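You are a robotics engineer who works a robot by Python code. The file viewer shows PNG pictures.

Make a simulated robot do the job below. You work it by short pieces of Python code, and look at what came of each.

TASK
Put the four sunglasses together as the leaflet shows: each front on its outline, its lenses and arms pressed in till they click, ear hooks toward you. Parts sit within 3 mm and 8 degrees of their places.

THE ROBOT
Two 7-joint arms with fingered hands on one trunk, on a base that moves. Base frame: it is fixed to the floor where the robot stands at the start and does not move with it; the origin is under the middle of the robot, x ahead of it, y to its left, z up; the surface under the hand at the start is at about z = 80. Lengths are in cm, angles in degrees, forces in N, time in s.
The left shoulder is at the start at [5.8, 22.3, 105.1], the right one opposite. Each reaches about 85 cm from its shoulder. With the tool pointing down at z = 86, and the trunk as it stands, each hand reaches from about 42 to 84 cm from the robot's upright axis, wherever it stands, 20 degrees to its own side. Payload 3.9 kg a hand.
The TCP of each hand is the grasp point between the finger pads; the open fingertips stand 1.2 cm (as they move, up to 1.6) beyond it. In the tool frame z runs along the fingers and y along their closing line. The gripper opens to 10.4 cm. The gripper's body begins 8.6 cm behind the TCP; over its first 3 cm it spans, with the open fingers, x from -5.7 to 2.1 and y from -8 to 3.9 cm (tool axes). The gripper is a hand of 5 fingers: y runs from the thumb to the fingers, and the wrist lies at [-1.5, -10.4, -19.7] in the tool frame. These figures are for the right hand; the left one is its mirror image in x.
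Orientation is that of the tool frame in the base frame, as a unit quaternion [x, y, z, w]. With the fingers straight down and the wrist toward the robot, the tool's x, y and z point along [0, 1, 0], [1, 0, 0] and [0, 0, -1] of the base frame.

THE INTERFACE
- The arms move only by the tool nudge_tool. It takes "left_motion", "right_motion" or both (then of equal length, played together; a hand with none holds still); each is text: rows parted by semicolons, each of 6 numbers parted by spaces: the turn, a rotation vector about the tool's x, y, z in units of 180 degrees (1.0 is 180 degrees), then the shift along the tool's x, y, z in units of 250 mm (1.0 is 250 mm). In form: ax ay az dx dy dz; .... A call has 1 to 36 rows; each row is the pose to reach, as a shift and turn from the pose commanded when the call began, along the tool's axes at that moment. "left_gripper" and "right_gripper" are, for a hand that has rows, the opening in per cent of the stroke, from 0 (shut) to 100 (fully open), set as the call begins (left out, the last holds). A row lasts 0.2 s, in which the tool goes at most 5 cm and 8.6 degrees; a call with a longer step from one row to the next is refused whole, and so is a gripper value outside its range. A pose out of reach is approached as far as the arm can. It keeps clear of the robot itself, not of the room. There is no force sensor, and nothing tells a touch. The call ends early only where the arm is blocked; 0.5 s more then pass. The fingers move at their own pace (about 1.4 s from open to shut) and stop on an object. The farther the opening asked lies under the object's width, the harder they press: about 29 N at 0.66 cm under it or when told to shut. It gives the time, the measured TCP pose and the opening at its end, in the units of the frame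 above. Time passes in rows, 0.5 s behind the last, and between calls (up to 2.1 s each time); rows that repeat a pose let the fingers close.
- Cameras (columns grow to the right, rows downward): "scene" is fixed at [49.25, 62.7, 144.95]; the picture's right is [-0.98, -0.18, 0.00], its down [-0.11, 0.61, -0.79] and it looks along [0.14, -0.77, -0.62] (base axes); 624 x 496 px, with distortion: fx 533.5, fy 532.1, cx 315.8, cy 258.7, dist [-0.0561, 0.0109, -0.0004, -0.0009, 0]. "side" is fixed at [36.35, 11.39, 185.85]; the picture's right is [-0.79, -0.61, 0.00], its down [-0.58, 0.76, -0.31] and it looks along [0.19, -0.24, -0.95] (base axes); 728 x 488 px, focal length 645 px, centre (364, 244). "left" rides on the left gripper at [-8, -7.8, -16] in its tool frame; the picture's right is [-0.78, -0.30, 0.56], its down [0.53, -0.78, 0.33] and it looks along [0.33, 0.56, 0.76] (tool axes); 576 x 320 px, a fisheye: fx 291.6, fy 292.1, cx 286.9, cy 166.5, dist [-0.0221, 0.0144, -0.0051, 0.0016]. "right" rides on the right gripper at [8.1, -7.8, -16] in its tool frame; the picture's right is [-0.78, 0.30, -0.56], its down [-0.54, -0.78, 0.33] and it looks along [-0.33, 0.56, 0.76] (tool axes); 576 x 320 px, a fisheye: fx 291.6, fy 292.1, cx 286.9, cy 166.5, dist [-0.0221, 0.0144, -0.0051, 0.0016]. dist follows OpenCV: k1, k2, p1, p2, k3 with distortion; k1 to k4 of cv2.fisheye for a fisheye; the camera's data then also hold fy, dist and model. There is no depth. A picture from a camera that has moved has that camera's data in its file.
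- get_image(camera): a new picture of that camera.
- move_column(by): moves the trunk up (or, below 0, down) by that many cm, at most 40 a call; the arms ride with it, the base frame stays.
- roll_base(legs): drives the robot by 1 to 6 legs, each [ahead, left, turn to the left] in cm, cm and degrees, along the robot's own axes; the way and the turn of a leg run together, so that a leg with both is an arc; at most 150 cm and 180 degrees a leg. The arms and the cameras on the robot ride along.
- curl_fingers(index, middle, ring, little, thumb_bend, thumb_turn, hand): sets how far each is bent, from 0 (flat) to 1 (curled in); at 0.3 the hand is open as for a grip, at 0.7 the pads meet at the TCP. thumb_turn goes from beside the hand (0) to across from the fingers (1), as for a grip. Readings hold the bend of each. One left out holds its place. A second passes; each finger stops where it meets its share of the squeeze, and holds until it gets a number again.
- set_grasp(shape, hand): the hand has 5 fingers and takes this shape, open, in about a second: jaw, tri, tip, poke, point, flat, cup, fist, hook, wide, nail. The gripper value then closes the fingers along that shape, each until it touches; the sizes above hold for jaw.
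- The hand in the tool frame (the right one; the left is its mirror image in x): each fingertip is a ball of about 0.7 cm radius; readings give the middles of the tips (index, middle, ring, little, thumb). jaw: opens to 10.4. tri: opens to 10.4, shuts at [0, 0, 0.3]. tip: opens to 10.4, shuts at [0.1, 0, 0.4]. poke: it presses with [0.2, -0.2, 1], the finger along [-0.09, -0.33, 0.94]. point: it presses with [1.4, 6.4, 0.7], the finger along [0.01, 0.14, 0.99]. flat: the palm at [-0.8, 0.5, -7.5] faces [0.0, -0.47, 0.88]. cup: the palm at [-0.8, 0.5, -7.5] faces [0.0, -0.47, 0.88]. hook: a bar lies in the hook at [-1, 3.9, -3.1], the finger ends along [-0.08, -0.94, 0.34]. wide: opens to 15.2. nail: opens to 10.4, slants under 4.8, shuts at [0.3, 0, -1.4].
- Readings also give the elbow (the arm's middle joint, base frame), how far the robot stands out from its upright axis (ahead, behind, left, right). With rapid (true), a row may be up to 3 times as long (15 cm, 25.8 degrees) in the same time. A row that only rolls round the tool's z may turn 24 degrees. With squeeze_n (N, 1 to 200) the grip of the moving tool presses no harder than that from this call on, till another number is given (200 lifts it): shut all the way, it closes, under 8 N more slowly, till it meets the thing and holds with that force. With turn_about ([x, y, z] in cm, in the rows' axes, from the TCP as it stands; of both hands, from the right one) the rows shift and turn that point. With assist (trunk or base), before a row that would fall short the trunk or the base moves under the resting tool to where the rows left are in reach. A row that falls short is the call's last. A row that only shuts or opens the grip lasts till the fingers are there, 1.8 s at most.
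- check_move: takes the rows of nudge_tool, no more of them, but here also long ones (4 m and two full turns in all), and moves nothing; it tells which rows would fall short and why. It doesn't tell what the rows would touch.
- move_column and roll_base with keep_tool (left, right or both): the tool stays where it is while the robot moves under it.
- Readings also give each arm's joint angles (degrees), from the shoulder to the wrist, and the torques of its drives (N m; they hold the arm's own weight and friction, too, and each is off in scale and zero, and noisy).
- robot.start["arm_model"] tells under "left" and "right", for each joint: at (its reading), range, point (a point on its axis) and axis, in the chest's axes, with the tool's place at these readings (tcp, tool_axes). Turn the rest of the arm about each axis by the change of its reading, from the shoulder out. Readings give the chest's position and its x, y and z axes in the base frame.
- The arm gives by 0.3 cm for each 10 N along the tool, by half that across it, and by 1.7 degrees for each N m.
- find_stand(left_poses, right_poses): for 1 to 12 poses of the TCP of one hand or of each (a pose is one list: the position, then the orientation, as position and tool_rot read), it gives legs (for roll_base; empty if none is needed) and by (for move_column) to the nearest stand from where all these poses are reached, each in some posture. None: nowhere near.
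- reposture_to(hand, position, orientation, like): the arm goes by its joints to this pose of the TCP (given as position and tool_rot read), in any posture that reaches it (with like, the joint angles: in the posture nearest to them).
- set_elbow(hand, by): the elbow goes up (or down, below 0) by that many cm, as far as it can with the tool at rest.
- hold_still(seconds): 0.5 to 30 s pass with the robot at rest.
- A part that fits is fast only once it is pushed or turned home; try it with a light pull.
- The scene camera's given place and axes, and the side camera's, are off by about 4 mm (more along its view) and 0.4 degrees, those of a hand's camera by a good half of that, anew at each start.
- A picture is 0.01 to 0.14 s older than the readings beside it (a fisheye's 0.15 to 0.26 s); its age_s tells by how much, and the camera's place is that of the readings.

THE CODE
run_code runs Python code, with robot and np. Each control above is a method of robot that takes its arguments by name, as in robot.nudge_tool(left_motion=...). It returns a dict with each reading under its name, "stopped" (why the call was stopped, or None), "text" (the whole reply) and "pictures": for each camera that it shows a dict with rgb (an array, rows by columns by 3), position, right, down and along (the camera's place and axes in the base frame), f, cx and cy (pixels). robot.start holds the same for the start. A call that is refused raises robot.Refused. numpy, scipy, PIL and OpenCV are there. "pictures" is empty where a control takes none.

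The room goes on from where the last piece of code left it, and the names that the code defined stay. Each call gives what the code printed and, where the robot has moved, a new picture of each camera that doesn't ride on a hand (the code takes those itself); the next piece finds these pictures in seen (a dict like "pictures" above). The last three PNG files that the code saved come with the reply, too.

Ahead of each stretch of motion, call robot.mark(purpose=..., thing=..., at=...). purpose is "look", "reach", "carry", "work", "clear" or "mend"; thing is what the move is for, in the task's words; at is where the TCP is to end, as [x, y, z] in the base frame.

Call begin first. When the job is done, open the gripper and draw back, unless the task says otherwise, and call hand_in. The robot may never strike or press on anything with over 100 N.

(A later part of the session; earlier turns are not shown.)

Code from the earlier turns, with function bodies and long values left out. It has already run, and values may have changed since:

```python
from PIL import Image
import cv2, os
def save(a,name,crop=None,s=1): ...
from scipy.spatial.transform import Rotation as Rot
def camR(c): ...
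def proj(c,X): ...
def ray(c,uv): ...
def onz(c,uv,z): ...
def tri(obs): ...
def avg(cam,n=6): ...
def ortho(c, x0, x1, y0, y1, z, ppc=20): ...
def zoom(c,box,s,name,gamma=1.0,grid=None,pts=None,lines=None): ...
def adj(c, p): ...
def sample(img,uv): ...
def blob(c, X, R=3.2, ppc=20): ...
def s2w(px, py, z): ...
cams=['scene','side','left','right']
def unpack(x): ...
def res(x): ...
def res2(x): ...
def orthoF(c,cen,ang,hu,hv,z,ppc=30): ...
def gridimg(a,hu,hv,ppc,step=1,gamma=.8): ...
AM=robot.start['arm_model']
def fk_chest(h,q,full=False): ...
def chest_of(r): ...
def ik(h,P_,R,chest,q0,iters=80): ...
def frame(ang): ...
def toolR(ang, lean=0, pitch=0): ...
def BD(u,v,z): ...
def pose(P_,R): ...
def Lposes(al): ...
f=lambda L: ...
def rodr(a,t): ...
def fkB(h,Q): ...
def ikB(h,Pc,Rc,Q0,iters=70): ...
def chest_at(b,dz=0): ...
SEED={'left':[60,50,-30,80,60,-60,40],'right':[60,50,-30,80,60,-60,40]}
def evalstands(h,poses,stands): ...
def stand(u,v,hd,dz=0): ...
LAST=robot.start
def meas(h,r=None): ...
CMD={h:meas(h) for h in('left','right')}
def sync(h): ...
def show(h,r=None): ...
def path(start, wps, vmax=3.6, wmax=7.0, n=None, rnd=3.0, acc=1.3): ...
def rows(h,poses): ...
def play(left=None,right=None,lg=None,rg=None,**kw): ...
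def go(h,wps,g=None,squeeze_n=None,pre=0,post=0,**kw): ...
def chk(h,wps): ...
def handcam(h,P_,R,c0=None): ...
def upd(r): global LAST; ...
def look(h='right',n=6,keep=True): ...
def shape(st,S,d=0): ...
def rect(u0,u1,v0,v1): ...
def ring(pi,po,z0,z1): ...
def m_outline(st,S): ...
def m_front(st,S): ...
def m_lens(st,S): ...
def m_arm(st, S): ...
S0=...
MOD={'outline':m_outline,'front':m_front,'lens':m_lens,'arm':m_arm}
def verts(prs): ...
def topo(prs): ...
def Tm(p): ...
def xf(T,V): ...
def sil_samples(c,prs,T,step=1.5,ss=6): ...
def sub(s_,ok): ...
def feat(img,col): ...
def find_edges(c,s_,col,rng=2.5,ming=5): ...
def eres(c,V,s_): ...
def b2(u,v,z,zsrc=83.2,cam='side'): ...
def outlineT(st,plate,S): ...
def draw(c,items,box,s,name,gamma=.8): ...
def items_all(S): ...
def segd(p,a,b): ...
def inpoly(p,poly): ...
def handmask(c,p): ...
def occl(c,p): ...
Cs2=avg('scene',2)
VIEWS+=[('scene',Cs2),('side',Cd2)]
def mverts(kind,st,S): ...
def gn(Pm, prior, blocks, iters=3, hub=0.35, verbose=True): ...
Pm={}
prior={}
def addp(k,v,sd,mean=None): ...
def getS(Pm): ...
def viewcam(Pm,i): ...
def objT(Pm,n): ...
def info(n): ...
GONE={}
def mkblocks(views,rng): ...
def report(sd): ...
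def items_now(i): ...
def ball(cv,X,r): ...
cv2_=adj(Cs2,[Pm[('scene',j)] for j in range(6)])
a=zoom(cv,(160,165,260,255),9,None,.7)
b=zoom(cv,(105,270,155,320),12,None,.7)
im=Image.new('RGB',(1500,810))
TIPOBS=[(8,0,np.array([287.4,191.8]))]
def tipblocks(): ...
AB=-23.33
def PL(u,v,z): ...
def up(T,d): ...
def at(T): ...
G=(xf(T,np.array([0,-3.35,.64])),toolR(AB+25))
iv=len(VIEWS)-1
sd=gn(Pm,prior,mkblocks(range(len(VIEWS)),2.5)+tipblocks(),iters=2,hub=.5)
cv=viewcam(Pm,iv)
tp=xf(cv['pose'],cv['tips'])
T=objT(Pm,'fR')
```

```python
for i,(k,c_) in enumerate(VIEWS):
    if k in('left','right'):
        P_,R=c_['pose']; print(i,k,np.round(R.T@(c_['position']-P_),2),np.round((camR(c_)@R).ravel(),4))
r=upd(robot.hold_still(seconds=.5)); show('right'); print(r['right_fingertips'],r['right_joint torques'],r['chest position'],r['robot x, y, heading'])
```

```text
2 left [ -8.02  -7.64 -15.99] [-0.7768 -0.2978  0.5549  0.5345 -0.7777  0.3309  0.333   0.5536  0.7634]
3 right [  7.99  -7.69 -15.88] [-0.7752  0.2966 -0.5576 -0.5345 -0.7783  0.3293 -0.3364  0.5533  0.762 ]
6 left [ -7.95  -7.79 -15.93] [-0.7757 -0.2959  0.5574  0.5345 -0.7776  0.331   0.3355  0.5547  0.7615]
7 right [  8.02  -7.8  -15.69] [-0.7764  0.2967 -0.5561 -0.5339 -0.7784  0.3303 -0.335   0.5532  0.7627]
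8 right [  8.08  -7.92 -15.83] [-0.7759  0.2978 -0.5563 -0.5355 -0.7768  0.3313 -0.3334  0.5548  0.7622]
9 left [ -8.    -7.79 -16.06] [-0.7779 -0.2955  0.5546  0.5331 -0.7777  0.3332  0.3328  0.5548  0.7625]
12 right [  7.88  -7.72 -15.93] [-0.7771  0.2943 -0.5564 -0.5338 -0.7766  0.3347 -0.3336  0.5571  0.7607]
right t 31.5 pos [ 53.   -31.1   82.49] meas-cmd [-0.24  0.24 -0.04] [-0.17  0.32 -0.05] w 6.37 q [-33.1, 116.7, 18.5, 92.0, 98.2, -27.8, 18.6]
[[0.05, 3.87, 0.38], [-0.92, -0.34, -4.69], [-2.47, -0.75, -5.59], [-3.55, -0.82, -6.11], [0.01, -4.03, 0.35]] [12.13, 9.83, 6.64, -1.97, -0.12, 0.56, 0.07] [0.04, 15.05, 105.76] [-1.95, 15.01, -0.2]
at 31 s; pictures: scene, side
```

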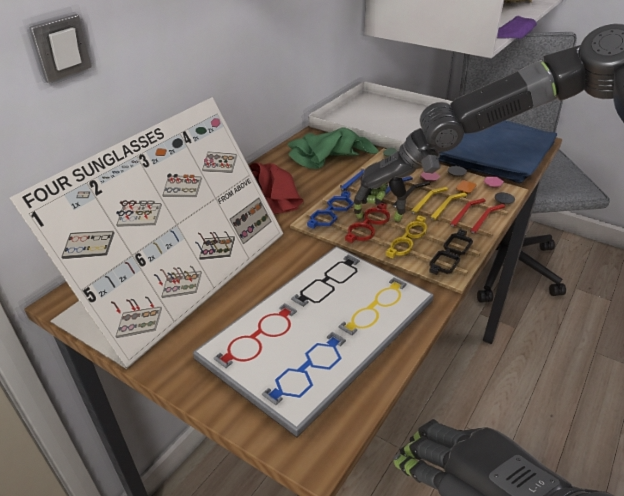

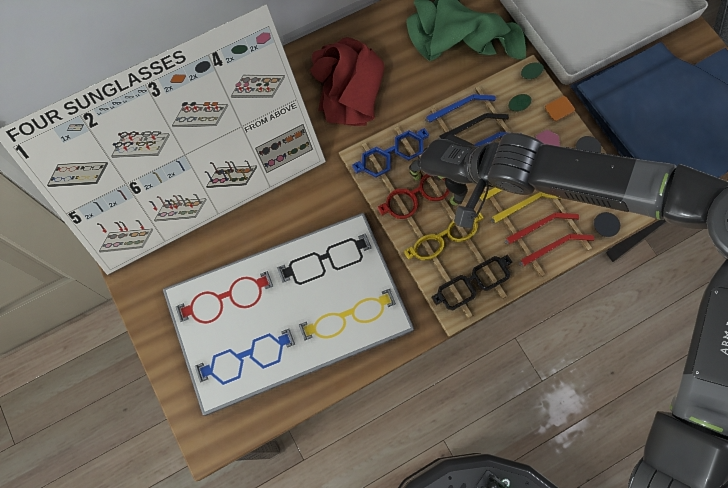

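```python
def orth(R): u,_,vt=np.linalg.svd(R); return u@vt
Mr=orth(np.array([[-0.7764,0.2964,-0.5562],[-0.5342,-0.7776,0.3315],[-0.3342,0.5545,0.7622]]))
MOUNT={'right':(np.array([8.05,-7.78,-15.95]),Mr),'left':(np.array([-8.05,-7.78,-15.95]),np.diag([-1,1,1.])@Mr@np.diag([-1,1,1.]))}
def setcam(c,T):
    c=dict(c); mp,mR=MOUNT[c['name']]; c['pose']=T; c['position']=T[0]+T[1]@mp
    c['right'],c['down'],c['along']=mR@T[1].T; return c
def fuse(c):
    if c['name'] not in MOUNT or 'raw' in c: return c
    mp,mR=MOUNT[c['name']]; P1,R1=c['pose']; R2=orth(camR(c).T@mR); R=orth(R1+R2); P2=c['position']-R@mp
    c=setcam(c,((P1+P2)/2,R)); c['raw']=(P1,P2); return c
for i,(k,c_) in enumerate(VIEWS): VIEWS[i]=(k,fuse(c_))
def look(h='right',n=6,keep=True):
    c=avg(h,n); c['name']=h
    if h in CMD: c['pose']=meas(h); c['tips']=np.array(LAST[h+'_fingertips']); c['cmd']=CMD[h]; c=fuse(c)
    if keep: VIEWS.append((h,c))
    return c
for k in list(prior):
    if k[0]=='v': prior[k]=(0,.055 if k[2]<3 else .07)
TIPOBS=[(8,0,np.array([287.4,191.8])),(12,0,np.array([120+856/5-.5,90+424/5-.5]))]
def tipblocks():
    B=[]
    for i,f_,uv in TIPOBS:
        k=VIEWS[i][0]
        def fn(Pm,i=i,f_=f_,uv=uv):
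            c=viewcam(Pm,i); return proj(c,xf(c['pose'],c['tips'][f_]))-uv
        B.append(([(k,j) for j in range(6)],fn,1/.7))
    return B
def report(sd):
    for k in cams: print(k,np.round([Pm[(k,j)] for j in range(6)],2),np.round([sd[(k,j)] for j in range(6)],2))
    print({k:round(float(Pm[k]),3) for k in S0}); print({k:(round(float(Pm[k]),2),round(float(sd[k]),2)) for k in('zfront','zlens','zarm')},np.round([Pm[('plate',j)] for j in range(4)],2))
    for i in range(len(VIEWS)):
        if ('v',i,0) in Pm:
            c=viewcam(Pm,i); print(i,VIEWS[i][0],np.round([Pm[('v',i,j)] for j in range(6)],2),'true-cmd',dT(c['pose'],c['cmd']) if 'cmd' in c else '')
def dT(A,B): return np.round(np.r_[A[0]-B[0],np.degrees(Rot.from_matrix(A[1]@B[1].T).as_rotvec())],2)
for rng in(3.5,1.5):
    sd=gn(Pm,prior,mkblocks(range(len(VIEWS)),rng)+tipblocks(),iters=2,hub=.5)
report(sd)
cv=viewcam(Pm,12); tp=xf(cv['pose'],cv['tips']); T=objT(Pm,'fR'); print((tp[[0,4]]-T[0])@T[1],[np.round(b[1](Pm),1) for b in tipblocks()])
draw(cv,items_now(12),(60,60,380,320),4.5,'a.png')
```

```text
n 30411 mad 0.186 step 0.108
n 29867 mad 0.172 step 0.078
scene [-0.26  0.09  0.26 -0.45  0.11  0.29] [0.1  0.09 0.15 0.03 0.05 0.04]
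side [-0.45 -0.47  0.09 -0.17  0.4  -0.08] [0.1  0.1  0.16 0.05 0.05 0.06]
left [ 0.03  0.39 -0.25  0.09 -0.07  0.06] [0.09 0.07 0.11 0.06 0.06 0.06]
right [ 0.19  0.05  0.13 -0.05 -0.08 -0.24] [0.06 0.04 0.11 0.06 0.05 0.06]
{'Rr': 2.233, 'Yu': 1.528, 'Yv': 2.279, 'Ba': 2.018, 'Ku': 1.777, 'Kv': 2.285, 'Kc': 0.394, 'dl': 3.351, 'oi': 0.051, 'oo': 0.45, 'eu': 0.649, 'fi': 0.061, 'fo': 0.422, 'fh': 0.605, 'li': -0.151, 'lh': 0.137, 'ew': 0.764, 'e0': 5.954, 'e1': 7.337, 'eh': 0.838, 'bu': 0.902, 'bw': 0.271, 'b0': 0.061, 'b1': 0.464, 'lt': 0.201, 'aL': 9.498, 'aw0': 0.55, 'aw1': 0.363, 'aw2': 0.379, 'aa': 33.259, 'ah': 3.992, 'at': 0.354, 'ak': 0.009, 'px': 5.198, 'py': 8.811}
{'zfront': (81.84, 0.1), 'zlens': (81.96, 0.1), 'zarm': (82.29, 0.1)} [ 59.85   1.04  81.86 -30.4 ]
2 left [-0.02  0.05 -0.07  0.07  0.04  0.03] true-cmd 
3 right [ 0.02 -0.04 -0.04 -0.01 -0.    0.01] true-cmd 
6 left [ 0.   -0.02  0.04 -0.01 -0.05 -0.05] true-cmd 
7 right [-0.03  0.    0.04 -0.    0.07  0.01] true-cmd 
8 right [ 0.03  0.01 -0.08 -0.03  0.06  0.03] true-cmd [-0.02  0.   -0.24 -0.13  0.01  0.06]
9 left [-0.02  0.01  0.02 -0.05  0.03 -0.01] true-cmd [ 0.12 -0.06  0.08 -0.04  0.17 -0.17]
12 right [ 0.   -0.01  0.09  0.07 -0.08 -0.03] true-cmd [-0.2   0.13  0.02 -0.07  0.14 -0.08]
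[[ 3.28447916 -1.61766651  0.32313995]
 [-3.85902888 -4.99113884  0.3729114 ]] [array([-0.7,  0.6]), array([ 1.9, -0.2])]
at 31 s; pictures: a.png
```

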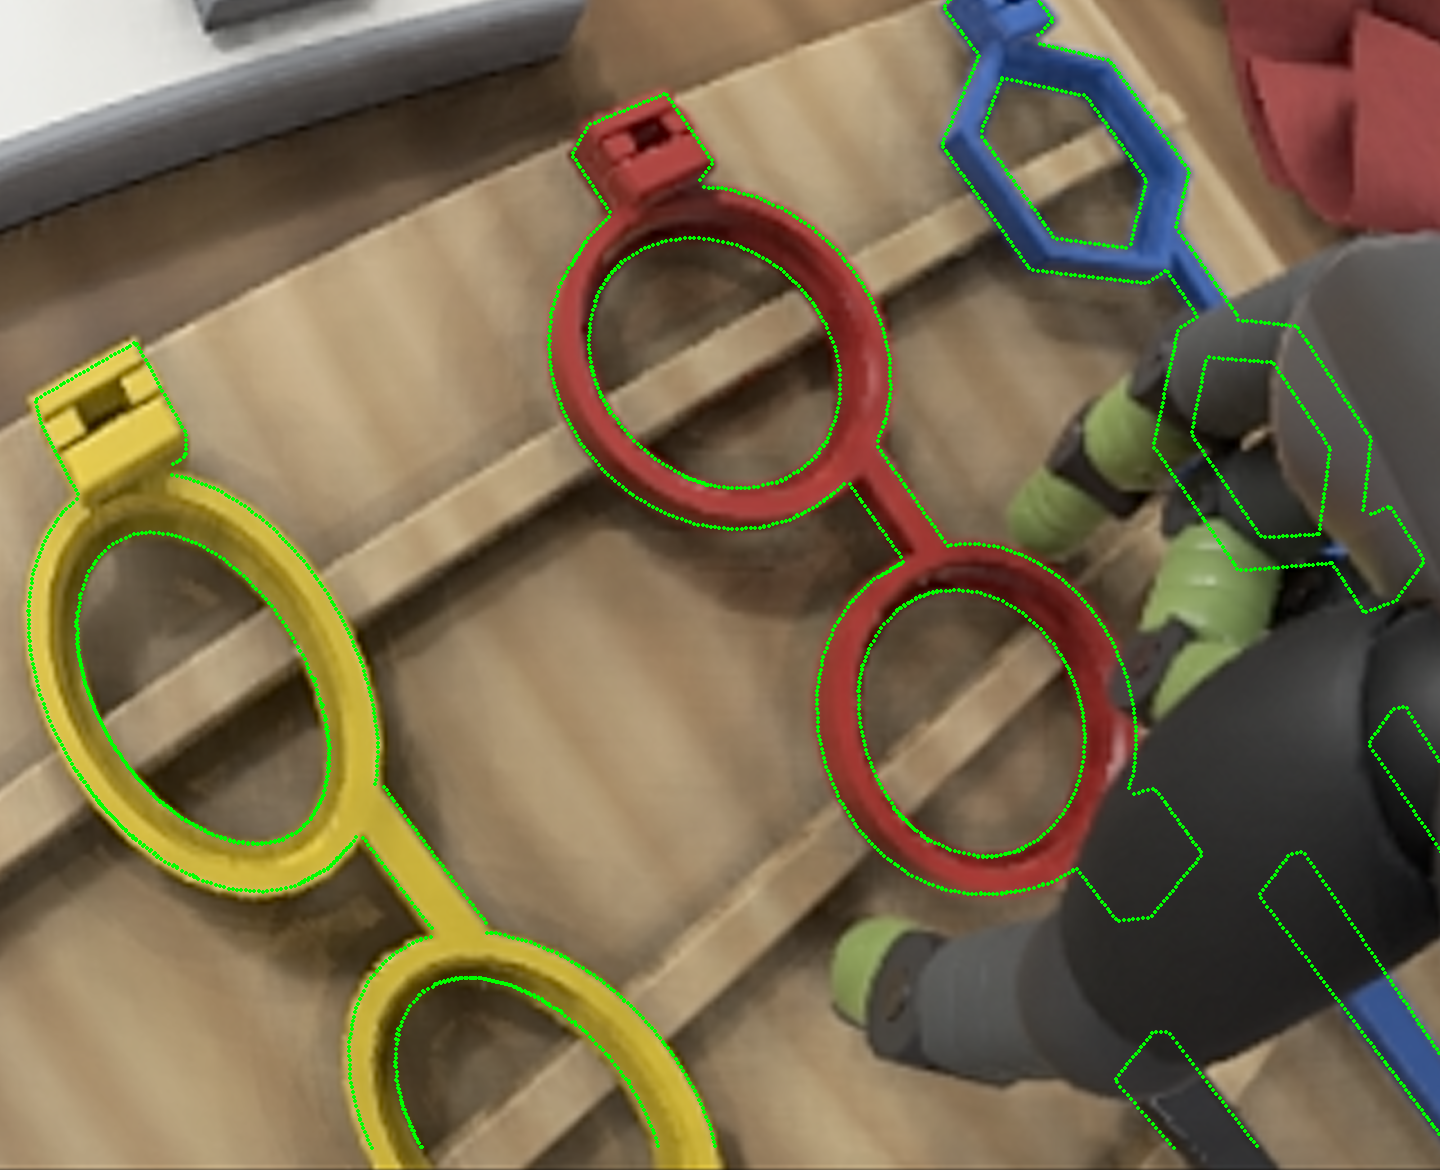

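```python
def shift(T,d): return (T[0]+np.asarray(d,float),T[1])
G2=shift(CMD['right'],frame(AB)@np.array([.26,-.05,0]))
play(right=[G2]*5,rg=0,squeeze_n=14); show('right'); print(LAST['right_fingertips'])
GONE['fR']=len(VIEWS)
robot.mark(purpose='carry',thing='red front',at=at((PL(5.2,8.8-3.35,83),0)))
go('right',[up(G2,3.0)],vmax=1.2,acc=.5); print(LAST['right_fingertips'])
c=look()
def p2T(T0,p): return (T0[0]+T0[1]@p[:3],T0[1]@Rot.from_rotvec(np.radians(p[3:6])).as_matrix())
def fitobj(cs,kind,st,col,T0,sig=(.5,.5,.5,5,5,5),rngs=(5,3,1.5,1.5),mask=None,prs=None,verbose=True):
    if isinstance(cs,dict): cs=[cs]
    S=getS(Pm); prs=prs or MOD[kind](st,S); V=verts(prs); Q={j:0. for j in range(6)}; pr={j:(0,sig[j]) for j in range(6)}
    for k in range(len(cs)): Q[('b',k)]=Pm[('bias',cs[k]['name'],col)]; pr[('b',k)]=(Q[('b',k)],.05)
    for rng in rngs:
        B=[]; T=p2T(T0,np.array([Q[j] for j in range(6)]))
        for k,cv in enumerate(cs):
            s_=sil_samples(cv,prs,T,step=1.2)
            if s_ is None: continue
            s_=sub(s_,~occl(cv,s_['p']))
            if mask is not None: s_=sub(s_,~mask(cv,s_,V))
            if len(s_['p'])<6: continue
            s_=find_edges(cv,s_,col,rng)
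            B.append((list(range(6))+[('b',k)],lambda Q,s_=s_,cv=cv,k=k: eres(cv,xf(p2T(T0,np.array([Q[j] for j in range(6)])),V),s_)-Q[('b',k)],1/.6))
        sd=gn(Q,pr,B,iters=3,hub=max(.5,rng/3),verbose=False)
    p=np.array([Q[j] for j in range(6)]); r=np.concatenate([b[1](Q) for b in B])
    if verbose: print('fit',np.round(p,2),'sd',np.round([sd[j] for j in range(6)],2),'n',len(r),'mad',round(float(np.median(abs(r))),2))
    return p2T(T0,p)
def Tinv(T): return (-T[1].T@T[0],T[1].T)
def Tmul(A,B): return (A[0]+A[1]@B[0],A[1]@B[1])
def localize(rngs=(3.5,1.5),i=None):
    i=len(VIEWS)-1 if i is None else i
    for rng in rngs:
        B=mkblocks([i],rng)
        if B: sd=gn(Pm,{('v',i,j):prior[('v',i,j)] for j in range(6)},B,iters=3,hub=max(.5,rng/3),verbose=rng==rngs[-1])
    cv=viewcam(Pm,i)
    print('view',i,np.round([Pm[('v',i,j)] for j in range(6)],2),'true-cmd',dT(cv['pose'],cv['cmd']))
    return cv
cv=localize()
T=fitobj(cv,'front','R','R',up(objT(Pm,'fR'),3.0)); INH=Tmul(Tinv(cv['pose']),T)
draw(cv,[(m_front('R',getS(Pm)),T)],(60,60,380,320),4.5,'a.png')
```

```text
right t 32.9 pos [ 53.33 -31.49  82.37] meas-cmd [-0.13 -0.   -0.16] [-0.17  0.32 -0.05] w 4.75 q [-33.8, 116.8, 19.0, 91.2, 99.1, -27.8, 17.6]
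[[-0.04, 3.12, 0.39], [-0.87, -0.29, -5.26], [-2.54, -0.63, -6.02], [-3.62, -0.65, -6.63], [0.0, -3.17, 0.26]]
right t 34.5 pos [ 53.16 -31.57  85.53] meas-cmd [-0.3  -0.08 -0.  ] [-0.17  0.32 -0.05] w 4.74 q [-29.4, 115.9, 19.7, 91.4, 100.9, -32.7, 15.4]
[[-0.04, 3.12, 0.39], [-0.96, -0.22, -5.96], [-2.47, -0.52, -6.62], [-3.71, -0.56, -6.98], [0.0, -3.17, 0.26]]
n 1240 mad 0.331 step 0.012
view 13 [ 0.1   0.08 -0.07  0.08 -0.18  0.05] true-cmd [-0.24  0.01 -0.16 -0.03  0.09 -0.05]
fit [-0.17 -0.24 -0.14 -2.01 -1.25  2.33] sd [0.01 0.   0.02 0.19 0.16 0.11] n 742 mad 0.18
at 34 s; pictures: scene, side, a.png
```

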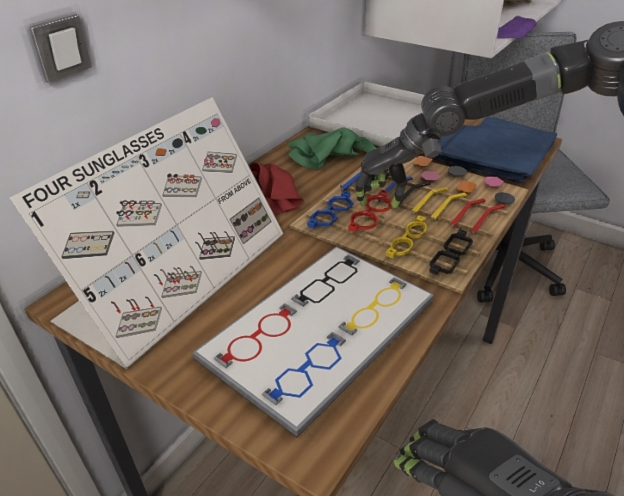

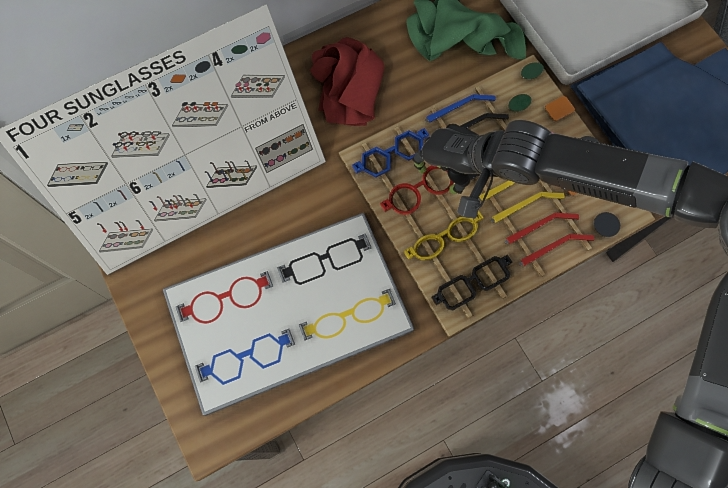

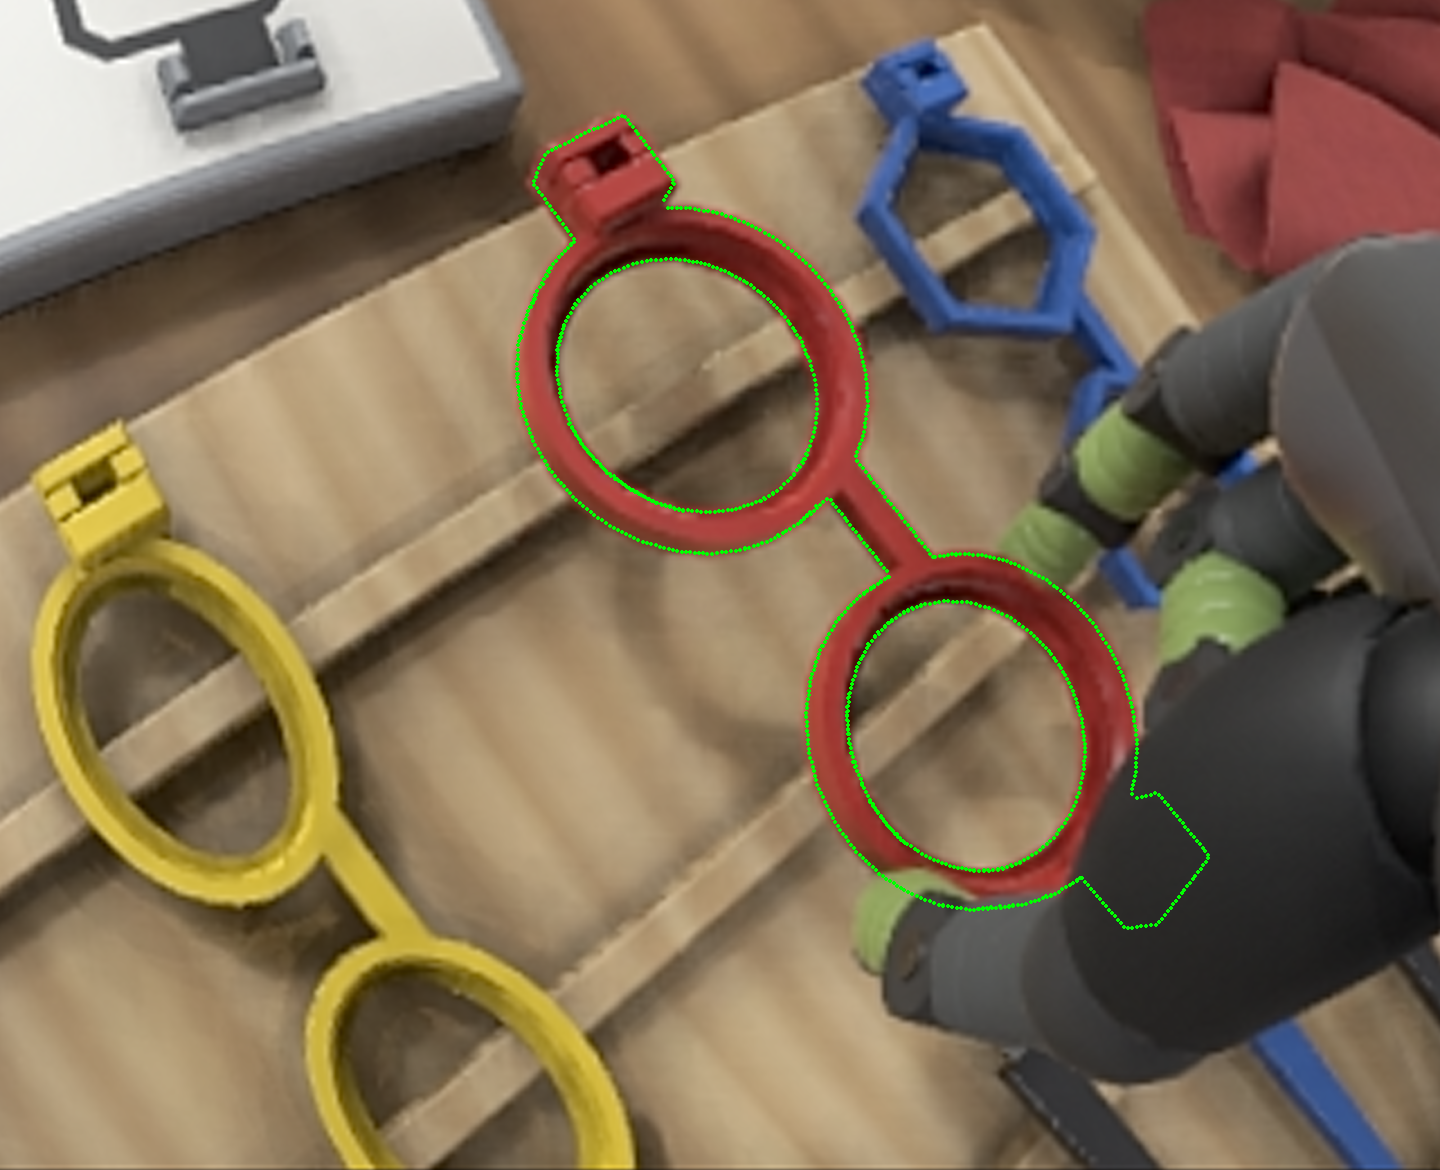

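```python
def plateT(st): return objT(Pm,'O'+st)
TG=Tmul(up(plateT('R'),2.2),Tinv(INH))
mid=((CMD['right'][0]+TG[0])/2+[0,0,2.0],orth(CMD['right'][1]+TG[1]))
go('right',[mid,TG],vmax=3.6,acc=.9,rnd=6)
c=look()
HELD={}
_occl0=occl
def occl(c,p):
    m=_occl0(c,p)
    for prs,T in c.get('held',[]):
        uv=proj(c,xf(Tmul(c['pose'],T),verts(prs))); M=np.zeros((320*2,576*2),np.uint8)
        for idx in topo(prs)[1]: cv2.fillConvexPoly(M,cv2.convexHull(np.round(uv[idx]*2).astype(np.int32)),1)
        M=cv2.dilate(M,cv2.getStructuringElement(cv2.MORPH_ELLIPSE,(19,19))); q=np.round(p*2).astype(int)
        m|=M[np.clip(q[:,1],0,639),np.clip(q[:,0],0,1151)]>0
    return m
def noheld(cv): d=dict(cv); d.pop('held',None); return d
c['held']=[(m_front('R',getS(Pm)),INH)]
cv=localize()
T=fitobj(noheld(cv),'front','R','R',Tmul(cv['pose'],INH),rngs=(2.5,1.5,1.2)); INH=Tmul(Tinv(cv['pose']),T)
def rel(A,B): X=Tmul(Tinv(B),A); return np.round(np.r_[X[0],np.degrees(Rot.from_matrix(X[1]).as_rotvec())],2)
print('front in outline frame',rel(T,plateT('R')))
draw(cv,[(m_front('R',getS(Pm)),T)]+items_now(len(VIEWS)),(40,40,380,320),4.3,'a.png')
```

```text
right t 37.5 pos [64.37 -3.01 85.38] meas-cmd [-2.87 -6.14  0.77] [-0.23  0.04  1.71] w 4.72 q [-66.4, 146.5, 68.0, 82.4, 71.2, -56.0, 65.1]
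n 955 mad 0.146 step 0.0
view 14 [ 0.02  0.12  0.07 -0.1  -0.06 -0.08] true-cmd [-2.89 -6.1   0.81 -0.34 -0.09  1.61]
fit [ 0.01 -0.   -0.03 -0.02 -0.03  0.24] sd [0.01 0.   0.02 0.2  0.17 0.11] n 657 mad 0.16
front in outline frame [ 0.51 -6.73  2.97 -0.27 -0.28  1.85]
at 38 s; pictures: scene, side, a.png
```

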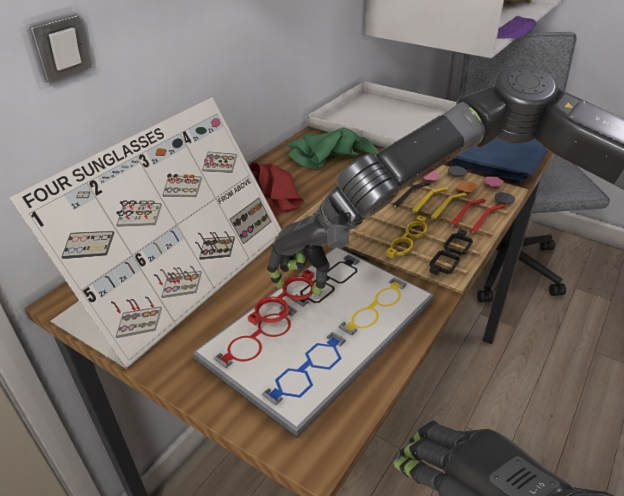

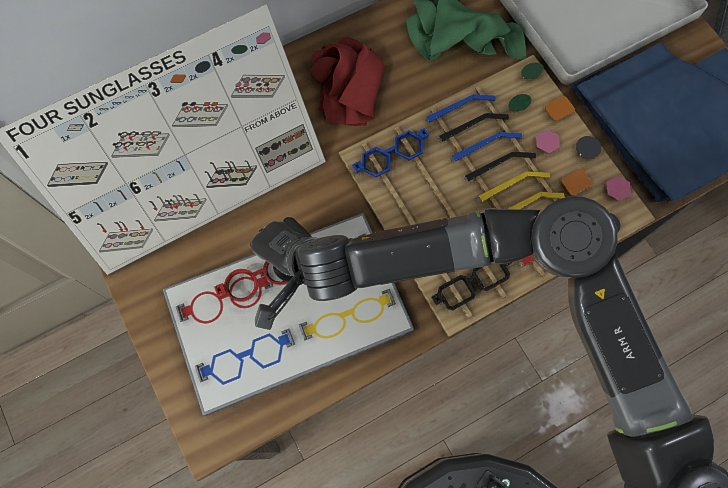

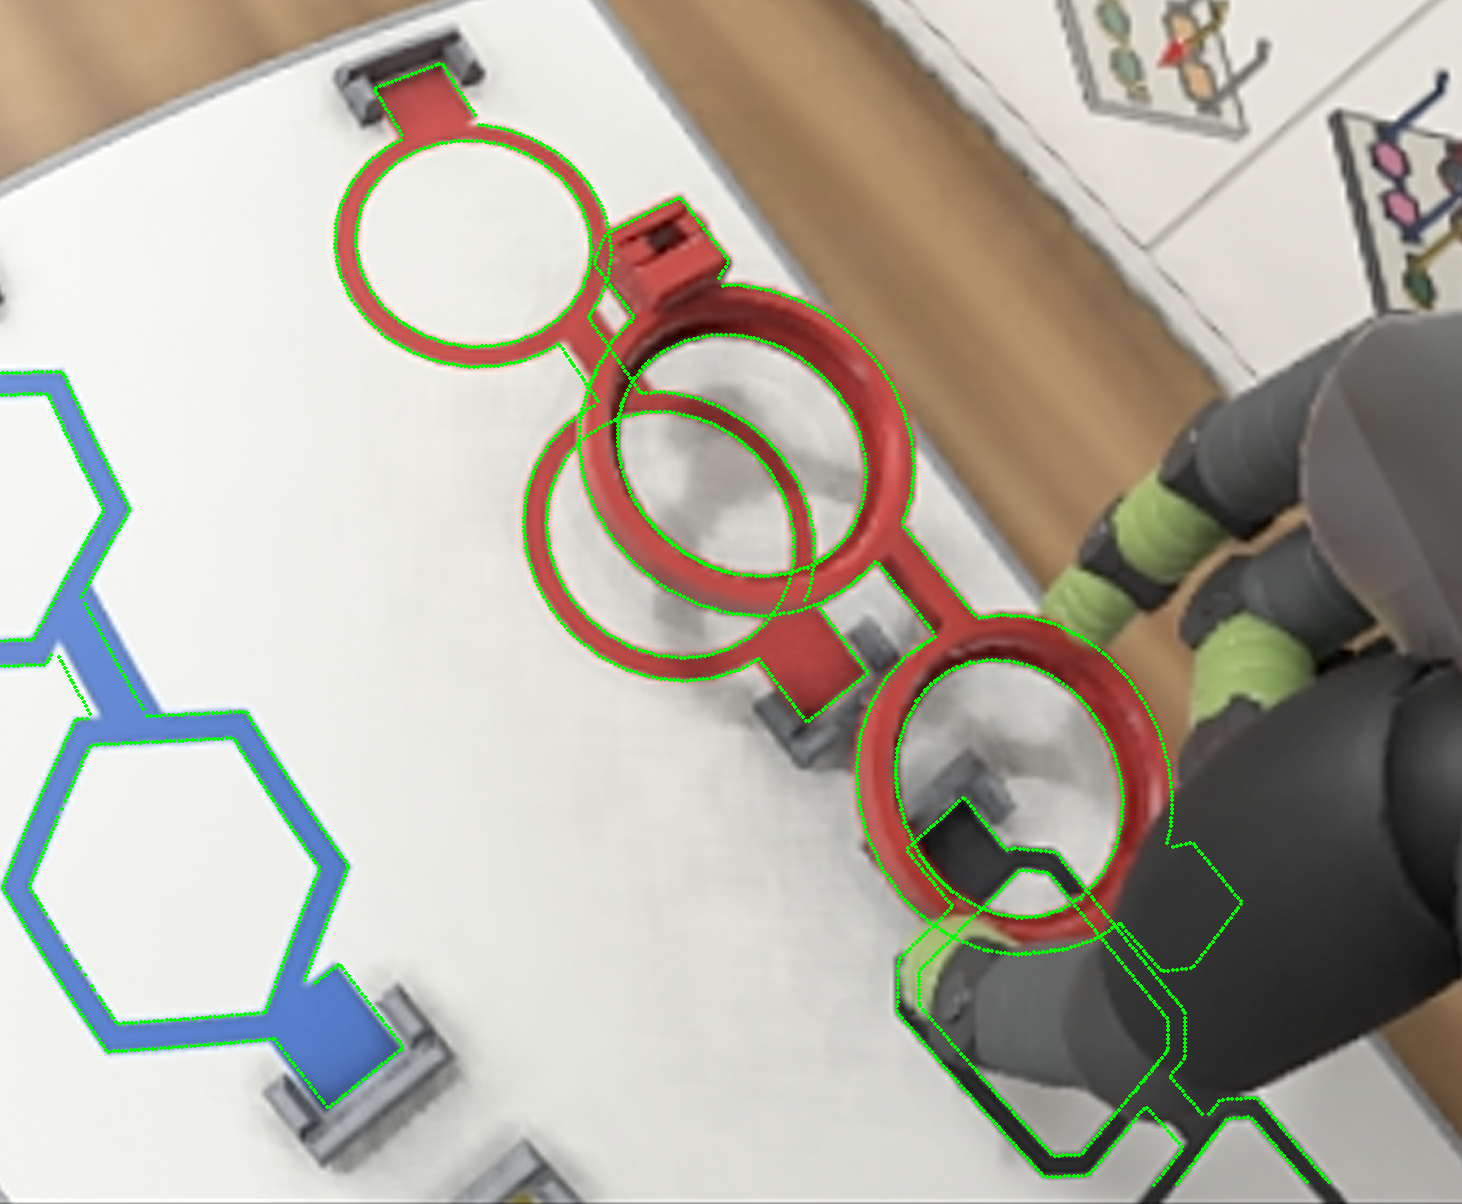

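```python
print(LAST['text'][:1500])
def selfmotion(h,q,sgn,n=150,st=2.0):
    rg=np.array(AM[h]['range']); P0,R0=fk_chest(h,q); out=[]; q=np.array(q,float); prev=None; cp,cR=chest_of(LAST)
    for k in range(n):
        for _ in range(3):
            p,r,pts,axs=fk_chest(h,q,True); J=np.r_[np.cross(axs,p-pts).T,20*axs.T]
            q+=np.degrees(np.linalg.pinv(J)@np.r_[P0-p,20*Rot.from_matrix(R0@r.T).as_rotvec()])
        nv=np.linalg.svd(J)[2][-1]
        if prev is None: nv*=sgn*np.sign(nv[0])
        elif nv@prev<0: nv=-nv
        prev=nv; out.append((q.copy(),cR@pts[3]+cp,np.min(np.minimum(q-rg[:,0],rg[:,1]-q)))); q=q+nv*st
    return out
for q,e,m in selfmotion('right',LAST['right_joint angles'],1,150,3)[::7]: print(np.round(q),np.round(e),round(m))
```

```text
time_s: 37.5
left_position: [40.16, 35.92, 96.08]
left_tool_rot: [0.926, 0.354, 0.045, 0.121]
left_gripper_width: 10.36
left_shape: jaw
left_bend: [0.3, 0.3, 0.3, 0.3, 0.3, 0.97]
left_fingertips: [[-0.57, 5.83, 0.28], [1.09, 5.93, 0.42], [2.79, 5.96, -0.04], [4.25, 5.74, -1.91], [0.06, -5.91, 0.21]]
left_joint angles: [84.6, 80.8, -57.3, 130.4, 97.9, -53.2, 2.7]
left_joint torques: [7.55, 2.2, 4.88, -1.39, -0.04, 1.09, 0.07]
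left_elbow: [10.97, 69.53, 104.24]
right_position: [64.37, -3.01, 85.38]
right_tool_rot: [0.743, 0.669, 0.011, -0.015]
right_gripper_width: 4.72
right_shape: tip
right_bend: [0.51, 1.0, 1.0, 1.0, 0.51, 1.0]
right_fingertips: [[-0.04, 3.12, 0.39], [-0.96, -0.22, -5.96], [-2.47, -0.52, -6.62], [-3.71, -0.56, -6.98], [0.0, -3.17, 0.26]]
right_joint angles: [-66.4, 146.5, 68.0, 82.4, 71.2, -56.0, 65.1]
right_joint torques: [18.48, 1.21, 6.83, -1.22, -0.48, 0.36, 0.05]
right_elbow: [31.35, -24.1, 111.48]
right hand out of reach, approached as far as the arm can: row 12 (row 12: joint 1, 2 at its end (1 is at the shoulder); short by 3.2 cm and 1.0 degrees)
right joints allow a turn about the tool's z of: [0.0, -50.0]
trunk travel left (down, up): [-17.5, 21.6]
robot x, y, heading: [-1.95, 15.01, -0.2]
stands out: [71.8, 42.3, 61.6, 46.6]
chest position: [-0.0, 15.14, 105.72]
chest axes: [[0.9858, -0.0021, -0.1678], [0.002, 1.0, -0.0008], [0.1678, 0.0004, 0.9858]]
[-66. 146.  68.  82.  71. -56.  65.] [ 32. -24. 111.] 0
[-58. 151.  53.  82.  79. -47.  68.] [ 31. -22. 115.] -4
[-51. 156.  40.  82.  88. -38.  70.] [ 31. -19. 119.] -9
[-46. 164.  27.  82.  99. -29.  69.] [ 31. -15. 122.] -17
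[-43. 171.  17.  82. 112. -21.  63.] [ 31. -12. 123.] -24
[-42. 176.  10.  82. 128. -16.  54.] [ 31.  -9. 124.] -29
[-41. 180.   6.  82. 144. -13.  42.] [ 30.  -7. 124.] -33
[-41. 183.   2.  82. 160. -11.  29.] [ 30.  -5. 124.] -36
[-41. 185.  -1.  82. 175. -11.  16.] [ 30.  -4. 124.] -38
[-41. 187.  -3.  82. 191. -11.   2.] [ 30.  -3. 124.] -40
[-41. 190.  -7.  82. 207. -12. -11.] [ 30.  -2. 124.] -43
[-42. 193. -11.  82. 223. -14. -23.] [ 30.   0. 124.] -59
[-43. 197. -16.  82. 239. -17. -35.] [ 30.   2. 123.] -75
[-45. 203. -25.  82. 253. -24. -42.] [ 30.   5. 121.] -89
[-49. 210. -37.  82. 266. -32. -46.] [ 30.   8. 119.] -102
[-56. 216. -50.  82. 275. -41. -46.] [ 29.  11. 115.] -111
[-65. 220. -65.  82. 283. -49. -44.] [ 29.  13. 111.] -119
[-74. 223. -80.  82. 290. -57. -41.] [ 29.  14. 108.] -126
[-84. 223. -96.  82. 296. -64. -38.] [ 29.  14. 104.] -132
[ -93.  221. -111.   82.  303.  -71.  -33.] [ 29.  13. 100.] -139
[-102.  217. -126.   82.  311.  -78.  -28.] [29. 12. 96.] -147
[-109.  212. -140.   82.  319.  -84.  -22.] [30.  9. 93.] -155
at 38 s; pictures: none, as the robot has not moved
```

```python
sync('right'); CHn=chest_of(LAST)
def ikw(h,T,q0,iters=70):
    cp,cR=chest_of(LAST); Q,e,m,pts=ikB(h,np.array([cR.T@(T[0]-cp)]),np.array([cR.T@T[1]]),np.array([q0],float),iters)
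    return Q[0],e[0],m[0],pts[0]@cR.T+cp
def jpath(h,q1,q2,n=9):
    cp,cR=chest_of(LAST); Q=np.linspace(q1,q2,n); p,r,pts,_=fkB(h,Q)
    return p@cR.T+cp,cR@r,pts@cR.T+cp
print(chk('right',[up(TG,8)]))
for W in [up(TG,10),(np.array([55,-10,96.]),TG[1]),(np.array([45,-22,96.]),TG[1])]:
    q2,e,m,pts=ikw('right',W,SEED['right']); print('target',np.round(W[0]),np.round(q2),round(m),np.round(pts[3]))
q2=ikw('right',up(TG,10),SEED['right'])[0]
for P1 in [(62,-6,96),(55,-15,96),(48,-22,96),(42,-26,96)]:
    q1,e,m,pts=ikw('right',(np.array(P1,float),TG[1]),LAST['right_joint angles']); print('from',P1,np.round(q1),round(e,2))
    for nm,qq in [('to outline',q2),('in place',ikw('right',(np.array(P1,float),TG[1]),SEED['right'])[0])]:
        p,r,pts=jpath('right',q1,qq,7); print('  ',nm,np.round(p).astype(int).tolist(),np.round(np.degrees(np.arccos(-r[:,2,2]))))
```

```text
right hand would fall short: row 1 (row 1: joint 1, 2 at its end (1 is at the shoulder); short by 9.7 cm and 2.0 degrees; another posture of the arm reaches the last pose; with assist the robot looks for a place from which the rows are in reach)
right fingertips at the last pose, as now bent (base frame): [[70.5, 2.5, 92.1], [67.1, 1.8, 98.4], [66.6, 0.2, 99.1], [66.4, -1.0, 99.4], [64.2, 3.3, 92.3]]
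target [67.  3. 95.] [101.  22. -74.  68.  57. -81.  53.] 34 [ 35. -17. 106.]
target [ 55. -10.  96.] [104.  54. -76. 104.  67. -84.  57.] 31 [ 25. -32. 107.]
target [ 45. -22.  96.] [ 81.  79. -49. 118.  74. -84.  44.] 26 [ 12. -39. 104.]
from (62, -6, 96) [-47. 144.  58.  86.  87. -57.  60.] 0.0
   to outline [[62, -6, 96], [57, -35, 105], [47, -51, 99], [46, -49, 85], [54, -34, 78], [64, -14, 82], [67, 3, 95]] [ 2.  9. 12. 22. 30. 25.  2.]
   in place [[62, -6, 96], [58, -31, 105], [48, -46, 102], [45, -47, 92], [51, -36, 85], [58, -20, 87], [62, -6, 96]] [ 2.  8.  9. 16. 24. 21.  2.]
from (55, -15, 96) [-33. 128.  44. 102.  88. -54.  56.] 0.0
   to outline [[55, -15, 96], [51, -35, 98], [47, -43, 92], [50, -39, 82], [57, -25, 79], [64, -10, 84], [67, 3, 95]] [ 2.  8. 17. 27. 32. 24.  2.]
   in place [[55, -15, 96], [51, -29, 99], [47, -37, 98], [45, -37, 93], [48, -31, 90], [52, -23, 91], [55, -15, 96]] [ 2.  4.  7. 13. 16. 14.  2.]
from (48, -22, 96) [-16. 111.  33. 112.  85. -60.  47.] 0.0
   to outline [[48, -22, 96], [47, -33, 94], [48, -35, 88], [53, -29, 82], [59, -17, 82], [64, -6, 86], [67, 3, 95]] [ 2. 12. 22. 30. 31. 21.  2.]
   in place [[48, -22, 96], [46, -27, 97], [44, -30, 96], [44, -30, 95], [45, -28, 94], [46, -25, 94], [48, -22, 96]] [2. 3. 5. 7. 8. 7. 2.]
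from (42, -26, 96) [ -9.  90.  39. 119.  80. -77.  38.] 0.0
   to outline [[42, -26, 96], [44, -30, 92], [48, -28, 87], [54, -21, 84], [59, -11, 84], [64, -2, 88], [67, 3, 95]] [ 2. 15. 25. 31. 30. 20.  2.]
   in place [[42, -26, 96], [42, -26, 96], [42, -26, 96], [42, -26, 96], [42, -26, 96], [42, -26, 96], [42, -26, 96]] [2. 2. 2. 2. 2. 2. 2.]
at 38 s; pictures: scene, side
```

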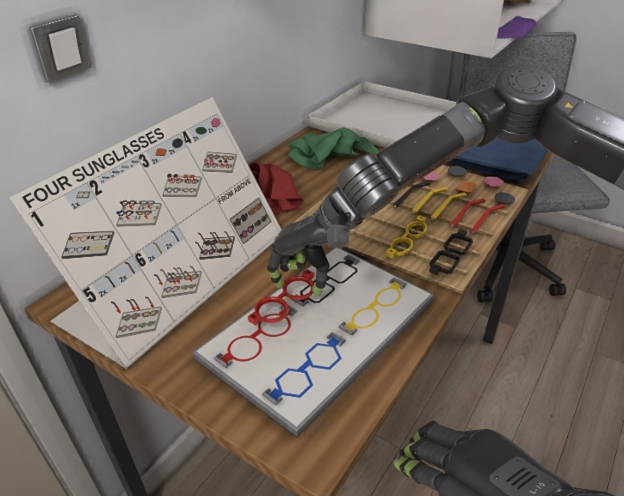

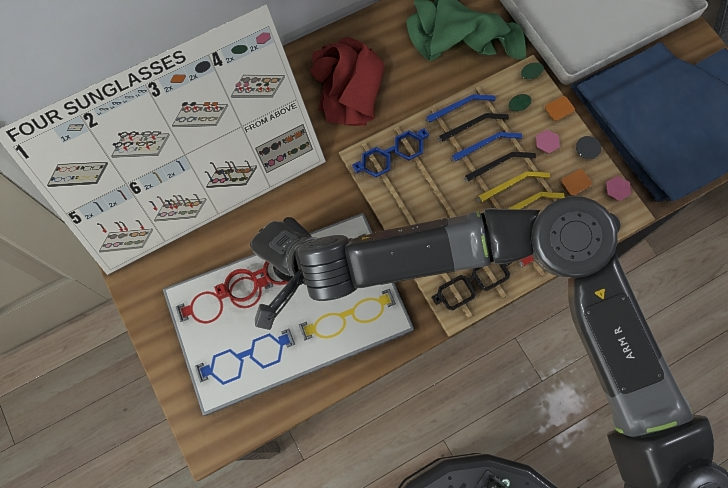

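```python
robot.mark(purpose='mend',thing='red front',at=[50,-16,96])
W1=(np.array([47,-21,96.]),TG[1])
go('right',[(np.array([58,-10,91.]),TG[1]),W1],vmax=3.8,acc=1.0,rnd=5)
W2=(np.array([50,-16,96.]),TG[1]); q2,e,m,pts=ikw('right',W2,[100,55,-70,105,65,-84,55],iters=15); print(np.round(q2),e,np.round(pts[3]))
p,r,pts=jpath('right',LAST['right_joint angles'],q2,9); print(np.round(p),np.round(np.degrees(np.arccos(-r[:,2,2]))))
if p[:,2].min()>90:
    pq=[float(x) for x in pose(*W2)]
    r=upd(robot.reposture_to(hand='right',position=pq[:3],orientation=pq[3:],like=[float(x) for x in q2])); CMD['right']=W2; show('right'); print(r['right_elbow'])
    print(chk('right',[up(TG,3),TG,up(TG,-2)]))
```

```text
right t 40.8 pos [ 47.16 -21.35  96.06] meas-cmd [ 0.16 -0.35  0.06] [-0.24 -0.09  0.17] w 4.71 q [-32.6, 104.9, 56.5, 114.4, 80.6, -69.8, 47.9]
[100.  67. -70. 112.  70. -85.  52.] 1.8341700270268026e-14 [ 19. -36. 106.]
[[ 47. -21.  96.]
 [ 46. -26.  96.]
 [ 44. -29.  96.]
 [ 44. -29.  94.]
 [ 44. -28.  93.]
 [ 46. -25.  92.]
 [ 47. -22.  93.]
 [ 49. -19.  94.]
 [ 50. -16.  96.]] [ 2.  3.  5.  8. 11. 13. 12.  9.  2.]
Traceback (most recent call last):
  File "code26", line 9, in <module>
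    r=upd(robot.reposture_to(hand='right',position=pq[:3],orientation=pq[3:],like=[float(x) for x in q2])); CMD['right']=W2; show('right'); print(r['right_elbow'])
          ~~~~~~~~~~~~~~~~~~^^^^^^^^^^^^^^^^^^^^^^^^^^^^^^^^^^^^^^^^^^^^^^^^^^^^^^^^^^^^^^^^^^^^^^^^^^^^^
Refused: it found no way there; nothing moved
at 41 s; pictures: scene, side
```

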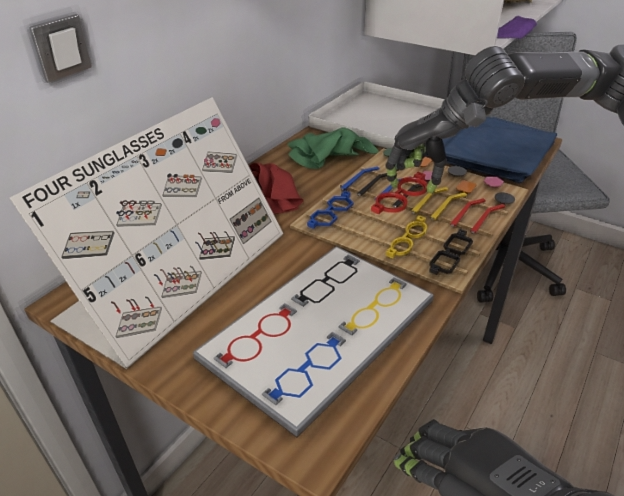

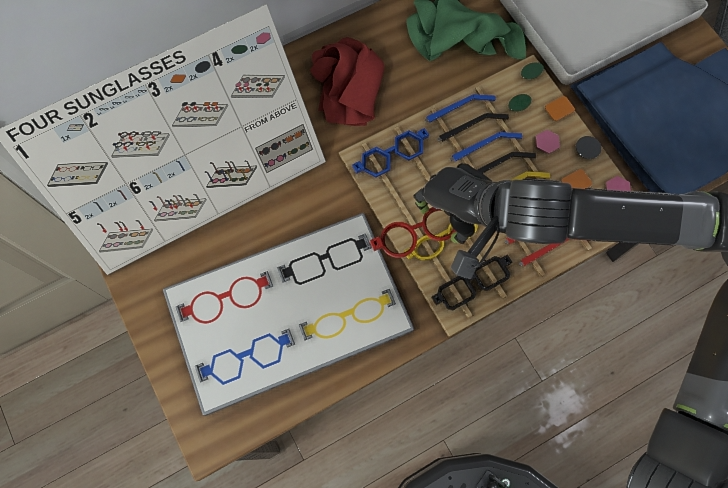

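```python
done=False
for P2,seed in [((47,-21,96),[75,80,-45,116,75,-82,45]),((47,-21,98),[85,78,-55,116,75,-82,45]),((45,-23,98),[70,82,-45,118,75,-82,45]),((43,-25,97),[50,85,-25,118,78,-80,42]),((50,-16,101),[100,67,-70,112,70,-85,52])]:
    W2=(np.array(P2,float),TG[1]); q2,e,m,pts=ikw('right',W2,seed,iters=10)
    p,r,pts=jpath('right',LAST['right_joint angles'],q2,9); print(P2,np.round(q2),'low',p[:,2].min().round(1))
    pq=[float(x) for x in pose(*W2)]
    try:
        r=upd(robot.reposture_to(hand='right',position=pq[:3],orientation=pq[3:],like=[float(x) for x in q2])); CMD['right']=W2; show('right'); print(r['right_elbow']); done=True; break
    except robot.Refused as ex: print(ex)
if done: print(chk('right',[up(TG,3),TG,up(TG,-2)]))
```

```text
(47, -21, 96) [ 79.  73. -45. 115.  71. -88.  43.] low 94.2
it found no way there; nothing moved
(47, -21, 98) [ 90.  74. -53. 113.  74. -88.  44.] low 95.2
it found no way there; nothing moved
(45, -23, 98) [ 78.  77. -40. 115.  75. -89.  41.] low 96.3
it found no way there; nothing moved
(43, -25, 97) [ 58.  81. -21. 117.  76. -87.  38.] low 96.3
right t 44.4 pos [ 43.03 -25.05  97.02] meas-cmd [ 0.03 -0.05  0.02] [0.09 0.05 0.17] w 4.66 q [57.8, 80.5, -20.3, 117.4, 75.6, -88.2, 37.9]
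[9.51, -39.64, 102.36]
every row is in reach
right fingertips at the last pose, as now bent (base frame): [[70.3, 2.7, 82.2], [66.9, 2.0, 88.5], [66.4, 0.4, 89.1], [66.3, -0.8, 89.5], [64.1, 3.6, 82.3]]
at 44 s; pictures: scene, side
```

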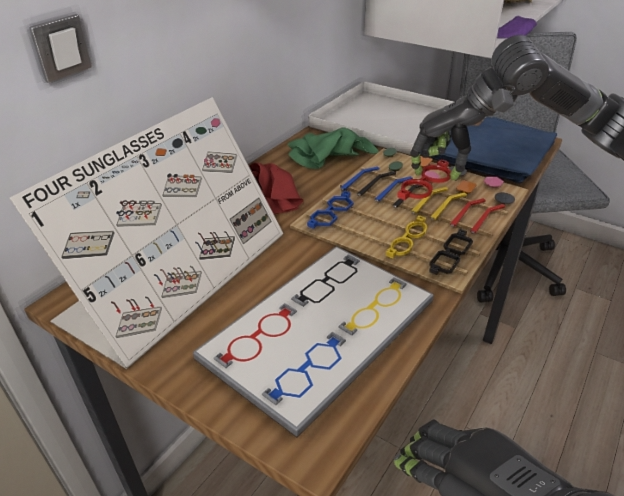

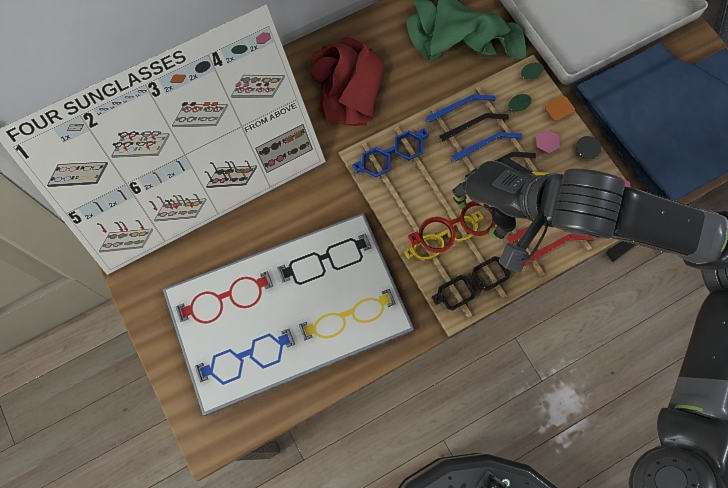

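```python
_play0=play
def play(left=None,right=None,check=False,**kw):
    if check:
        a={}
        if left: a['left_motion']=rows('left',left)
        if right: a['right_motion']=rows('right',right)
        t=robot.check_move(**a)['text']
        if 'every row is in reach' not in t or 'fall short' in t: raise RuntimeError(t)
    r=_play0(left=left,right=right,**kw)
    for ln in r['text'].split('\n'):
        if 'reach' in ln or 'short' in ln or 'block' in ln or 'stopp' in ln:
            print('!!',ln)
            for h in('left','right'):
                if ln.startswith(h): sync(h)
            raise RuntimeError(ln)
    return r
def go(h,wps,g=None,squeeze_n=None,pre=0,post=0,check=None,**kw):
    p=[CMD[h]]*pre+path(CMD[h],wps,**kw); p+=[p[-1]]*post
    a={} if squeeze_n is None else {'squeeze_n':squeeze_n}
    if check is None: check=np.linalg.norm(p[-1][0]-CMD[h][0])>10
    r=play(left=p,lg=g,check=check,**a) if h=='left' else play(right=p,rg=g,check=check,**a)
    show(h); return r
robot.mark(purpose='carry',thing='red front',at=at(up(TG,-1.9)))
go('right',[(TG[0]*.75+CMD['right'][0]*.25+[0,0,1],TG[1]),TG],vmax=3.6,acc=.9,rnd=6)
c=look(); c['held']=[(m_front('R',getS(Pm)),INH)]
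cv=localize()
T=fitobj(noheld(cv),'front','R','R',Tmul(cv['pose'],INH),rngs=(5,3,1.5,1.2)); INH=Tmul(Tinv(cv['pose']),T)
print('front in outline frame',rel(T,plateT('R')))
draw(cv,[(m_front('R',getS(Pm)),T)]+items_now(len(VIEWS)),(40,40,380,320),4.3,'a.png')
```

```text
right t 48.5 pos [67.41  3.21 84.47] meas-cmd [ 0.17  0.08 -0.14] [-0.07  0.06  0.17] w 4.66 q [78.7, 17.2, -52.4, 70.7, 33.7, -83.4, 46.2]
n 690 mad 0.157 step 0.0
view 15 [-0.09  0.15  0.01 -0.1  -0.06 -0.13] true-cmd [ 0.07  0.14 -0.14 -0.13 -0.06  0.03]
fit [ 0.04 -0.04 -0.09 -0.75 -0.51  0.33] sd [0.01 0.   0.02 0.2  0.18 0.11] n 584 mad 0.15
front in outline frame [ 0.04  0.11  1.94 -0.85 -0.66  0.6 ]
at 48 s; pictures: scene, side, a.png
```

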